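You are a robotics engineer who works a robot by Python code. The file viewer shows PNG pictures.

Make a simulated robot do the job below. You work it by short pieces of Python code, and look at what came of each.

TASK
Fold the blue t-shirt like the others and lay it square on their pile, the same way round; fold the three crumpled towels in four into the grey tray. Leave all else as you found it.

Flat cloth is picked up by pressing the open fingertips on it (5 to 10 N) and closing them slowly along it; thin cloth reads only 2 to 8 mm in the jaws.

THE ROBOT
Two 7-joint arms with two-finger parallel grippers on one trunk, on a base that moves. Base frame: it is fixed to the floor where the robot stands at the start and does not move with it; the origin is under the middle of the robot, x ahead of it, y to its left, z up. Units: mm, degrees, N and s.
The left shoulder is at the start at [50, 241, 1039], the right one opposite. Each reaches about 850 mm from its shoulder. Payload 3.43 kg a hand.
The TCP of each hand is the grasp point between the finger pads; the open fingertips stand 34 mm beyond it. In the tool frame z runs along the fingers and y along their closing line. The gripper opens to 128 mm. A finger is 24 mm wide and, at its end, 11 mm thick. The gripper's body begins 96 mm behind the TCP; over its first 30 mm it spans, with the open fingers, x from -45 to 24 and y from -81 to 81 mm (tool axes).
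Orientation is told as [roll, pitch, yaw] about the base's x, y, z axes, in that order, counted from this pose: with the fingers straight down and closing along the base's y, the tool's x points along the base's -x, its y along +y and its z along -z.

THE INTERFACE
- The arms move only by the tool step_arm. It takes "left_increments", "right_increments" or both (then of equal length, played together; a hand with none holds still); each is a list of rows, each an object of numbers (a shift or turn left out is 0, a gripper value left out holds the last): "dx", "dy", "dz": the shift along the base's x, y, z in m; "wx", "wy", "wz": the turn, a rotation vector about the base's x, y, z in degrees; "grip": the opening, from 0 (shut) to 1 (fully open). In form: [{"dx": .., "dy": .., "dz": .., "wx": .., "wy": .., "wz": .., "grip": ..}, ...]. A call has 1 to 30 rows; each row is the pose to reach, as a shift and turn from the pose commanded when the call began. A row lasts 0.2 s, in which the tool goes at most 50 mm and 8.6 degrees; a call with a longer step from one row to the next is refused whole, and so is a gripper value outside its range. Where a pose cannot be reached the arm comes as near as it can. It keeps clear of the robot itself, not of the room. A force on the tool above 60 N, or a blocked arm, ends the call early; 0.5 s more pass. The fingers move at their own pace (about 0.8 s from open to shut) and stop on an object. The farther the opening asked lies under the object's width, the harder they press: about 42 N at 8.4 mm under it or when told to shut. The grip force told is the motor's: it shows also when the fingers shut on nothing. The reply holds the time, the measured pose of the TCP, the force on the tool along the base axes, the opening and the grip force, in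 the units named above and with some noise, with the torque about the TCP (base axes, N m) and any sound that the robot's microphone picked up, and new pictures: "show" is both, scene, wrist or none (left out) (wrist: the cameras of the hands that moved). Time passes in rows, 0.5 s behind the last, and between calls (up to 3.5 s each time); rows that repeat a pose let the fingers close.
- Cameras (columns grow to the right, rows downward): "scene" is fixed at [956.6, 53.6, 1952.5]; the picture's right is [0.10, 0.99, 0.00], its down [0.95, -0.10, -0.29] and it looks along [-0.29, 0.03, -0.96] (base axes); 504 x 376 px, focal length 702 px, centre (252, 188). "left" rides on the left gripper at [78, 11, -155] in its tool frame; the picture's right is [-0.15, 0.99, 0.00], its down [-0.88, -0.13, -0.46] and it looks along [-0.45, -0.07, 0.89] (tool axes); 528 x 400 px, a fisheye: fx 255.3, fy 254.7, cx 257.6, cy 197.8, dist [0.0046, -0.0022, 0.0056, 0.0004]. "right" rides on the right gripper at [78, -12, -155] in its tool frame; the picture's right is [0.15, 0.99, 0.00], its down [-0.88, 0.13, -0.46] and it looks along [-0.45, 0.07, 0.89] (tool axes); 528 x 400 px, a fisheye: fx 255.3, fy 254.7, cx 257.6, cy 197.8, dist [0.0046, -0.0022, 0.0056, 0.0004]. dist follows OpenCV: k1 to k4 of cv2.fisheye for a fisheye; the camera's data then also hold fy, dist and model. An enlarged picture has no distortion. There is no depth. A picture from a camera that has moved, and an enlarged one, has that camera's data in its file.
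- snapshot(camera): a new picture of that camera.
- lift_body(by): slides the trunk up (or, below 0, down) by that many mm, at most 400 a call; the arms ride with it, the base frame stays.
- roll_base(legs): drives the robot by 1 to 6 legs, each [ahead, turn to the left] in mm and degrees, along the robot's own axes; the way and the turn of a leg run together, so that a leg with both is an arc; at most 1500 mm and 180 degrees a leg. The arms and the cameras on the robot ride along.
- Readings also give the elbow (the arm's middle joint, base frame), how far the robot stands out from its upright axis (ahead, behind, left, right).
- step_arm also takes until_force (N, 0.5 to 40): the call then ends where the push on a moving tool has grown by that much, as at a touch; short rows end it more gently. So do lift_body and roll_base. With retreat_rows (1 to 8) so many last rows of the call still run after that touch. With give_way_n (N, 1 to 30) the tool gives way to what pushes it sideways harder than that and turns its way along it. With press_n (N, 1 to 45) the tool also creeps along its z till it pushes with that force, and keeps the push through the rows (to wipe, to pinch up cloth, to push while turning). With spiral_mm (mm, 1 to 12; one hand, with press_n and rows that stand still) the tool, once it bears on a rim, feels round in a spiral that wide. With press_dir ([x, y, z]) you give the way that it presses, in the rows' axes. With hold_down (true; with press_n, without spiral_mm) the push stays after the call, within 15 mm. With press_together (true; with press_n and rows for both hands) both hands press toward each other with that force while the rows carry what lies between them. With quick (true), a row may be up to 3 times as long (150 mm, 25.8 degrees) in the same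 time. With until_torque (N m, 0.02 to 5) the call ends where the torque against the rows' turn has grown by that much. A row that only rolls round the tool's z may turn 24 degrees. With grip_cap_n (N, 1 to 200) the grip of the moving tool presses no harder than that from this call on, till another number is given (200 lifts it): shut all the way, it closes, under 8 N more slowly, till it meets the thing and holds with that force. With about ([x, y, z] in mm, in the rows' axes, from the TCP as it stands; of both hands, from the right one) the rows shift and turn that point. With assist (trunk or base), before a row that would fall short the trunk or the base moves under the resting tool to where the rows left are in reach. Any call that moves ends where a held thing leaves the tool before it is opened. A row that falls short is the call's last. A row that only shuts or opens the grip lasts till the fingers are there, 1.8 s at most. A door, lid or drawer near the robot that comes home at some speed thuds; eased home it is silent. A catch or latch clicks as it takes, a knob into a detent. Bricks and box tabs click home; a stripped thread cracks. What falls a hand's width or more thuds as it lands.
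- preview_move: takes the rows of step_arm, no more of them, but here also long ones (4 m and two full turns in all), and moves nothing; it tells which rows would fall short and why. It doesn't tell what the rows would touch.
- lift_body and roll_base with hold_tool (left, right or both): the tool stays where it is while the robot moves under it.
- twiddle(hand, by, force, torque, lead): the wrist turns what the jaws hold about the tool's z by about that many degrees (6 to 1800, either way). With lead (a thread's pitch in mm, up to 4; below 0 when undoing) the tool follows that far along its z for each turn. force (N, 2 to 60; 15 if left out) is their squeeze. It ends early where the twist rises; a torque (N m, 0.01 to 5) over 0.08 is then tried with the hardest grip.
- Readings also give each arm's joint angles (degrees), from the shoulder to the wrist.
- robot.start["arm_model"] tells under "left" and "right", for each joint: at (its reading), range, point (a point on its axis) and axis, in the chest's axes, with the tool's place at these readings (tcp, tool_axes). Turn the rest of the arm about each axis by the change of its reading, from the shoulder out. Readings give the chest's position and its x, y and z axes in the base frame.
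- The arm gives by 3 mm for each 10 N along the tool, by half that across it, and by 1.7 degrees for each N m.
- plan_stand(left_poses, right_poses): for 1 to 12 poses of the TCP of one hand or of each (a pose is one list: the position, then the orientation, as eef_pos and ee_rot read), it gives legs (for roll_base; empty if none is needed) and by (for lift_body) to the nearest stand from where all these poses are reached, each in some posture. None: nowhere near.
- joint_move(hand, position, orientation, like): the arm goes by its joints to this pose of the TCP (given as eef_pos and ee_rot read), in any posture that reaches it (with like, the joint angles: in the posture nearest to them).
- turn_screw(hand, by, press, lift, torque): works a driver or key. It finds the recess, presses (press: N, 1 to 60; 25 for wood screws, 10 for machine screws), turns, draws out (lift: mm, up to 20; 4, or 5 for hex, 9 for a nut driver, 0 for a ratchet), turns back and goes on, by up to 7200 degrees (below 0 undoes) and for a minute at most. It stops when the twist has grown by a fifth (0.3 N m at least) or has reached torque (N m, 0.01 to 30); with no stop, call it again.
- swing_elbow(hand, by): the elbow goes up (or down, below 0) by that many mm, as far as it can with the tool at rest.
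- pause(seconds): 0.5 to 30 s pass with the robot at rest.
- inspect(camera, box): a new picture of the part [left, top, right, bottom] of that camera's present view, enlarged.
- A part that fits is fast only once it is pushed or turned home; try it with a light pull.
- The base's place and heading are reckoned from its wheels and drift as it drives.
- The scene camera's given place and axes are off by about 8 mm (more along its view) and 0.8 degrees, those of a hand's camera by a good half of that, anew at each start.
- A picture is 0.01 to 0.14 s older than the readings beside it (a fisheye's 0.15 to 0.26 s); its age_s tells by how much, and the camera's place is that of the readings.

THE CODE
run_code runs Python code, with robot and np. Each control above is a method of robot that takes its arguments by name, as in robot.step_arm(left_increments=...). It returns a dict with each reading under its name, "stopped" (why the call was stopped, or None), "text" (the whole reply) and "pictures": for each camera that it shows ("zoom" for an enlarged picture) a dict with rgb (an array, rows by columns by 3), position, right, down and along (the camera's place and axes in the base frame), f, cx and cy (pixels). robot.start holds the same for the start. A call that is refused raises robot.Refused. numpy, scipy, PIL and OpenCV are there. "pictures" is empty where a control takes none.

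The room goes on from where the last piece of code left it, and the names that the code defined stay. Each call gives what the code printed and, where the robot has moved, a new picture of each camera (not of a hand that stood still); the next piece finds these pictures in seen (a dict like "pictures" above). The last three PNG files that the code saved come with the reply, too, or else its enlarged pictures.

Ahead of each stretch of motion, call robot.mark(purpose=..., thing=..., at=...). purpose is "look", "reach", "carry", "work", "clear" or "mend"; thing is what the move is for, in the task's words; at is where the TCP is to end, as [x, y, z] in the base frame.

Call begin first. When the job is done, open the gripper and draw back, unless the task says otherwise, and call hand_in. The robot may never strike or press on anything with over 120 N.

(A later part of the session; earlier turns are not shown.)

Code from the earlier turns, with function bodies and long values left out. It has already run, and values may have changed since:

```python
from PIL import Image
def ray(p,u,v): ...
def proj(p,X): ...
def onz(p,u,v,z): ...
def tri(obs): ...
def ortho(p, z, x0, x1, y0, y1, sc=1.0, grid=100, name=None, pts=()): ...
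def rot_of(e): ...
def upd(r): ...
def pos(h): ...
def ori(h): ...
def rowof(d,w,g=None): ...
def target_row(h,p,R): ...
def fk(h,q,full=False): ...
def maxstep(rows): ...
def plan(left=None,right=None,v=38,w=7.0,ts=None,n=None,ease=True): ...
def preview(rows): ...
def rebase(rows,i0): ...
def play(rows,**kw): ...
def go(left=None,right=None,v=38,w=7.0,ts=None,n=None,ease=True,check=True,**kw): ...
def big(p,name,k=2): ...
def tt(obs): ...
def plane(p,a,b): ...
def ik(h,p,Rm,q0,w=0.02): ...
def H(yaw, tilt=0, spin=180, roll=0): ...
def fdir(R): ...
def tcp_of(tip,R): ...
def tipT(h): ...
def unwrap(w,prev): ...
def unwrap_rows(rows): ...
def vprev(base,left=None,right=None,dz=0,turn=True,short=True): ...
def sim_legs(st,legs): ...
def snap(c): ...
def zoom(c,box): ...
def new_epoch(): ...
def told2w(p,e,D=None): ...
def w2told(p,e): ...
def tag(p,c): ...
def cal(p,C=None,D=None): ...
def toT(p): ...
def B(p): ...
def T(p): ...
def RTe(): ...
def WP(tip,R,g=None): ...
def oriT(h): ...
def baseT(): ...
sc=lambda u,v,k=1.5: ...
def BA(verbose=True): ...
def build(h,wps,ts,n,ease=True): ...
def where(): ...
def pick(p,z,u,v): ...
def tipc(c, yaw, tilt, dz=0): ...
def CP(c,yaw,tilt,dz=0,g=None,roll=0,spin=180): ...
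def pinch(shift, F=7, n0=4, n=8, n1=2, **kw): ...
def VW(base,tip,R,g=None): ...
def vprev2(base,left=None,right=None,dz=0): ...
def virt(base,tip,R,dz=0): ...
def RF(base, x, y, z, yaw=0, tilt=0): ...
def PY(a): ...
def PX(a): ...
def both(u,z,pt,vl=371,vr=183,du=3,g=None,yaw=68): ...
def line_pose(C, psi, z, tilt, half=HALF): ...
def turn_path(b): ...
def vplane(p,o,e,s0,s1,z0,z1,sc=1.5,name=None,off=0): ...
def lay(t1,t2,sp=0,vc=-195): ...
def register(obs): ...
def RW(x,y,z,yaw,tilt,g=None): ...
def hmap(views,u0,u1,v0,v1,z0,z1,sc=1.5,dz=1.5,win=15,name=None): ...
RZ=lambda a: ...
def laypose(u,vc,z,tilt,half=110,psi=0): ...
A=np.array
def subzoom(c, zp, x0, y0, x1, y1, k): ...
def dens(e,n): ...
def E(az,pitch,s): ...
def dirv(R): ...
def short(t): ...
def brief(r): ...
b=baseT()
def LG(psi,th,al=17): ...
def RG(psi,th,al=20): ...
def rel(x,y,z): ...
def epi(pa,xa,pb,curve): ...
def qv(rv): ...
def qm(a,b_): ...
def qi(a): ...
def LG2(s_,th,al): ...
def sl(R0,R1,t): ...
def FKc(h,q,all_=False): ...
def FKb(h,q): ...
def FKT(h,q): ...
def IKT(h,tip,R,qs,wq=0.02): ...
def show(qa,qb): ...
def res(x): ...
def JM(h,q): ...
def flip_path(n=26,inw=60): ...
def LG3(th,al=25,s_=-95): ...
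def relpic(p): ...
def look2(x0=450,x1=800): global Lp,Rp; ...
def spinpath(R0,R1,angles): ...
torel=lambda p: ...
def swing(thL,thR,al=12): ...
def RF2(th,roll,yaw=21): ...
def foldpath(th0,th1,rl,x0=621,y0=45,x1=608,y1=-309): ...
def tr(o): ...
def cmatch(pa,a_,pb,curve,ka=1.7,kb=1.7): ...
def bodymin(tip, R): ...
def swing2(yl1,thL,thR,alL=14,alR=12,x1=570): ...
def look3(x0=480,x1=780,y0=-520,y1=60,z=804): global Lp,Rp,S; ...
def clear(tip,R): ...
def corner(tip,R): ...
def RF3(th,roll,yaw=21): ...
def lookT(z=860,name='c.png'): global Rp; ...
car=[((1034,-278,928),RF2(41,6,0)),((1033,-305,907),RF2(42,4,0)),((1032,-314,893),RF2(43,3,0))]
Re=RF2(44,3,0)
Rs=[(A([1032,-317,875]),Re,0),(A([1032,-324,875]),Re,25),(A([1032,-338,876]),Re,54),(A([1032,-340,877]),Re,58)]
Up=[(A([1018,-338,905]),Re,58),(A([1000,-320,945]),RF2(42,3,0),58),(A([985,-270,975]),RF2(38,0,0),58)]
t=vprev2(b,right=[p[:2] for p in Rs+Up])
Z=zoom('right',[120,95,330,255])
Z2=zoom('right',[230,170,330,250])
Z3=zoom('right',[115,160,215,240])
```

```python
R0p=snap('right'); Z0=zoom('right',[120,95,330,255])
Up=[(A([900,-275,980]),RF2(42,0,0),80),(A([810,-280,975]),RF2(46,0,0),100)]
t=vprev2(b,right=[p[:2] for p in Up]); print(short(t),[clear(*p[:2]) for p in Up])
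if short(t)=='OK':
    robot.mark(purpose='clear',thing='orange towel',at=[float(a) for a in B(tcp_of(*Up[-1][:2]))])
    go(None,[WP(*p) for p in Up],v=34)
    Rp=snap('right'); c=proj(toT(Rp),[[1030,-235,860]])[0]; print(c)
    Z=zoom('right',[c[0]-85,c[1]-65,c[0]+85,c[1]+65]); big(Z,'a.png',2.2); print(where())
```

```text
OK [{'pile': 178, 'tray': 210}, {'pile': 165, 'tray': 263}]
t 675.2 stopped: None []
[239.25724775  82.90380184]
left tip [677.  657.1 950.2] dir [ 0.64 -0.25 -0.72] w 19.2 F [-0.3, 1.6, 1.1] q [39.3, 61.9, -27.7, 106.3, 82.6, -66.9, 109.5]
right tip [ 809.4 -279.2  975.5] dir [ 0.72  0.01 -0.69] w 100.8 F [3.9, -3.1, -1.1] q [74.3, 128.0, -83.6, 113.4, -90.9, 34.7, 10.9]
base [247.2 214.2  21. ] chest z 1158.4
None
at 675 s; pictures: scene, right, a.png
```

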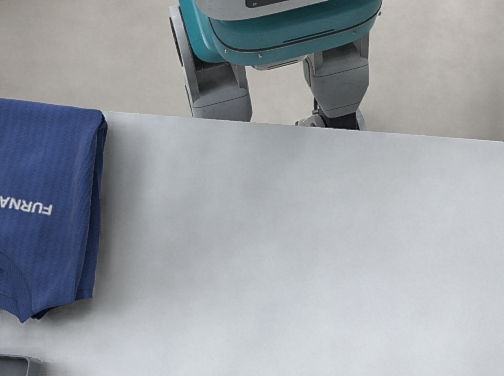

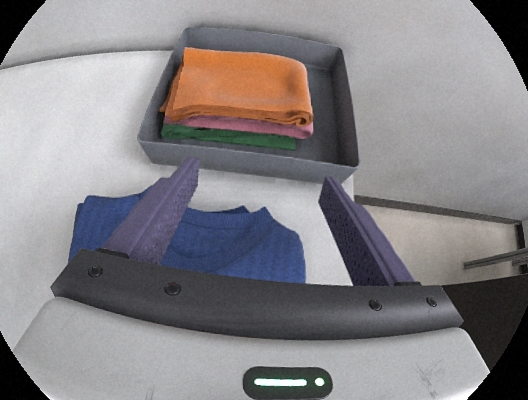

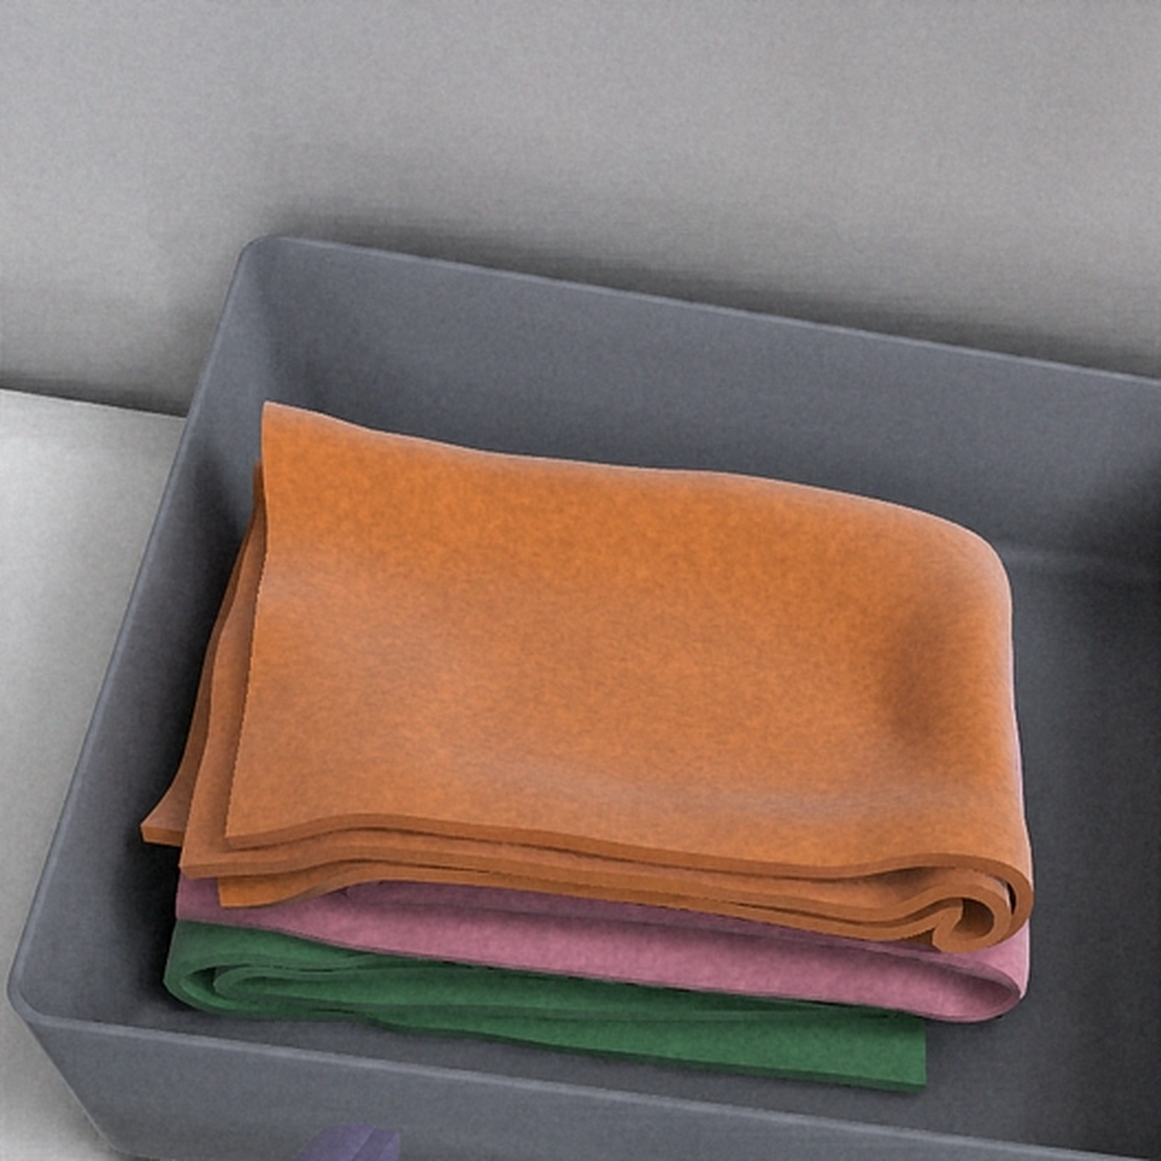

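```python
k=2.2;k0=2
def q(a,b_): print(tt([(Z,a[0]/k,a[1]/k),(Z0,b_[0]/k0,b_[1]/k0)]))
q((226,835),(186,755))   # top ply near corner
q((181,864),(147,765))   # ply 3
q((141,826),(113,690))   # lowest/2nd ply
q((219,892),(190,780))
q((265,402),(217,238))   # far corner top
q((926,1070),(865,855))  # green corner
q((945,858),(845,768))
c=proj(toT(Rp),[[980,-330,862]])[0]
Z4=zoom('right',[c[0]-35,c[1]-35,c[0]+35,c[1]+35]); big(Z4,'a.png',1.8)
```

```text
(array([ 948., -150.,  875.]), [0.2, 0.2])
(array([ 945., -138.,  865.]), [0.3, 0.3])
(array([ 965., -120.,  853.]), [0.4, 0.4])
(array([ 943., -147.,  859.]), [0.7, 0.7])
(array([1084., -132.,  884.]), [0.6, 0.6])
(array([ 948., -338.,  819.]), [0.2, 0.2])
(array([ 966., -321.,  885.]), [5.2, 5.2])
at 675 s; pictures: a.png
```

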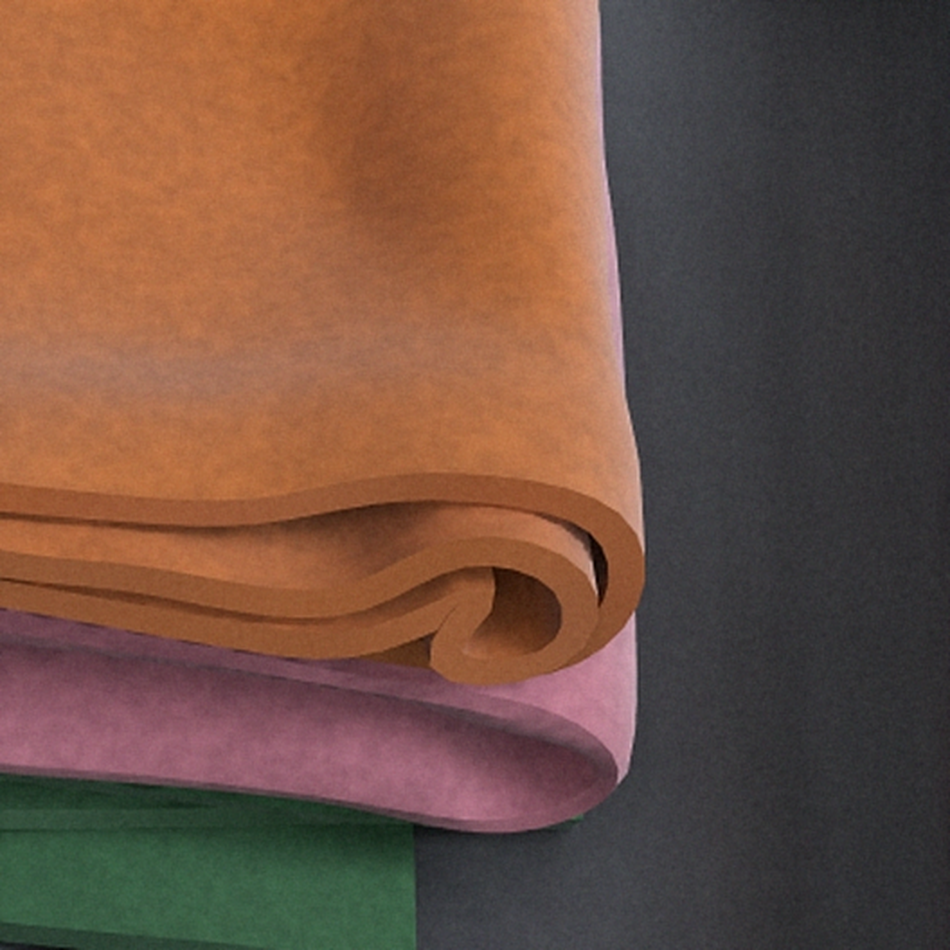

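```python
Lf=[(rel(470,260,1020),LG3(35,24,-90),128)]
Rf=[(A([690,-250,1060]),RF2(32,0,0),128)]
t=vprev2(b,left=[p[:2] for p in Lf],right=[p[:2] for p in Rf]); print(short(t))
if short(t)=='OK':
    robot.mark(purpose='clear',thing='towels and t-shirt',at=[float(a) for a in B(tcp_of(*Rf[-1][:2]))])
    go([WP(*p) for p in Lf],[WP(*p) for p in Rf],v=34)
    Rp=snap('right'); big(Rp,'a.png',2); print(where())
    Image.fromarray(ortho(toT(Rp),862,440,1220,-470,60,1.4,50)).save('b.png'); big(snap('scene'),'c.png',2)
```

```text
OK
t 676.9 stopped: None []
left tip [ 592.   625.5 1019.6] dir [ 0.64 -0.19 -0.75] w 128.0 F [-0.4, -0.6, -0.4] q [35.7, 79.9, -17.8, 126.3, 91.3, -68.1, 124.2]
right tip [ 689.5 -249.8 1059.5] dir [ 0.53 -0.01 -0.85] w 125.6 F [2.1, -2.3, -0.9] q [76.6, 139.8, -59.9, 122.2, -74.5, 70.7, 8.3]
base [247.2 214.2  21. ] chest z 1157.5
None
at 677 s; pictures: scene, right, left, a.png, b.png, c.png
```

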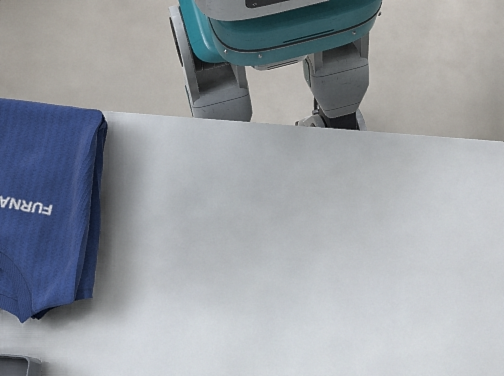

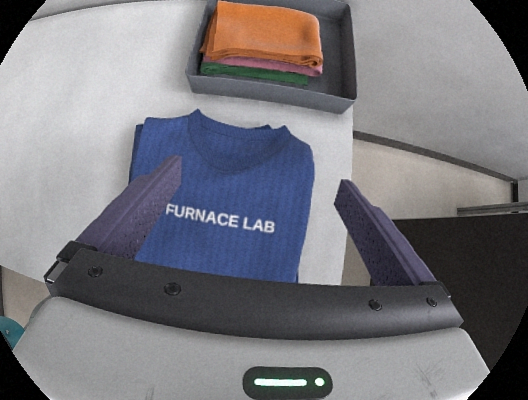

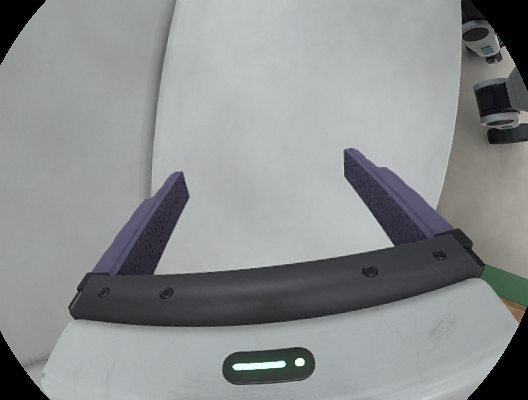

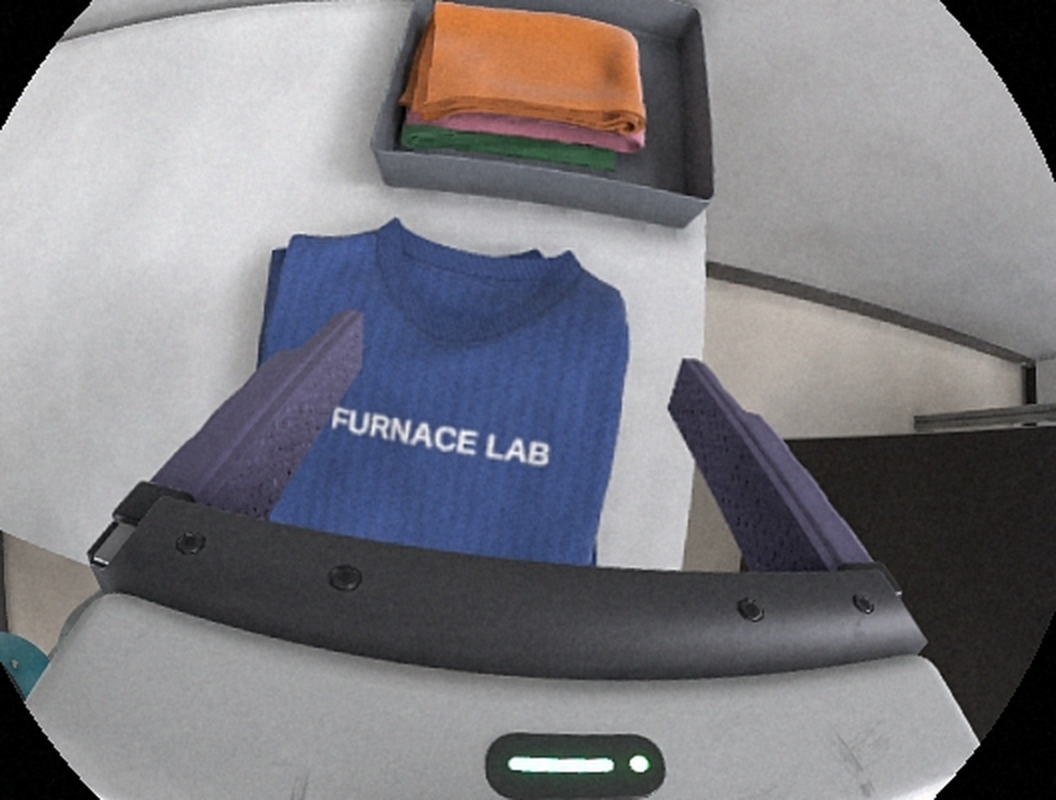

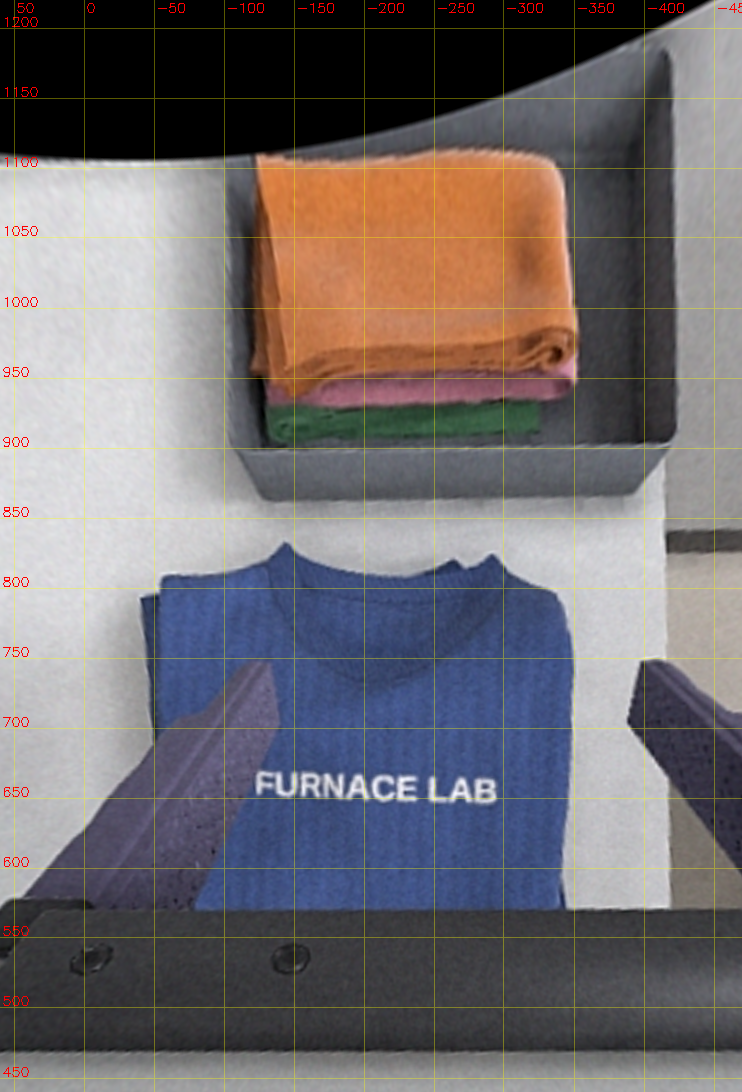

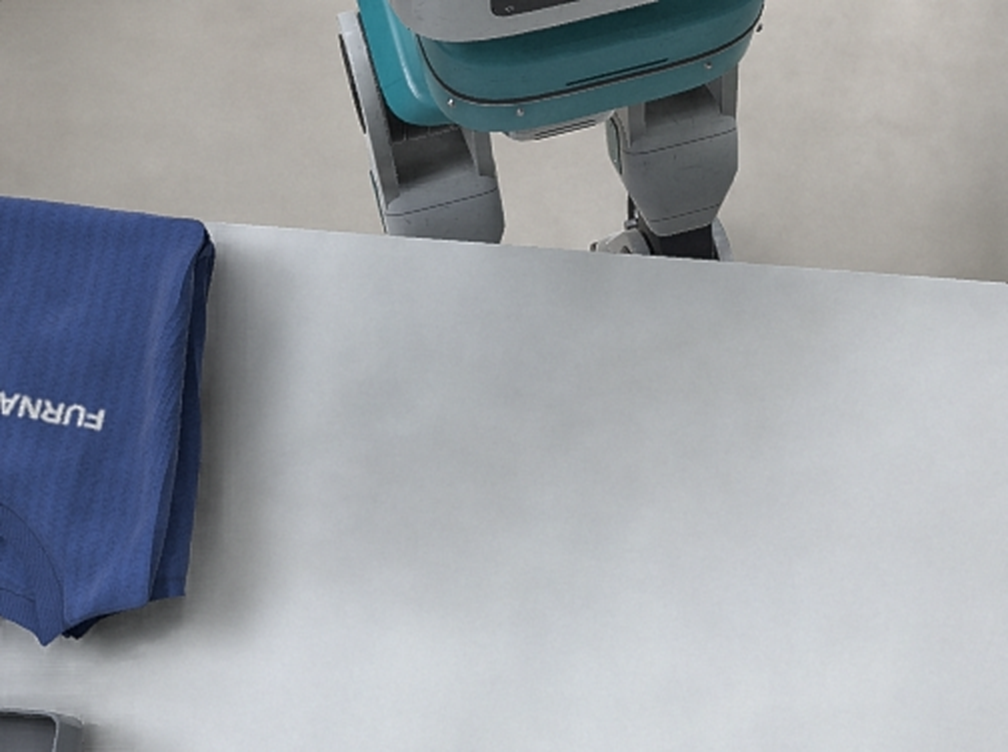

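Request:
hand_in()

```text
Handed in.
```

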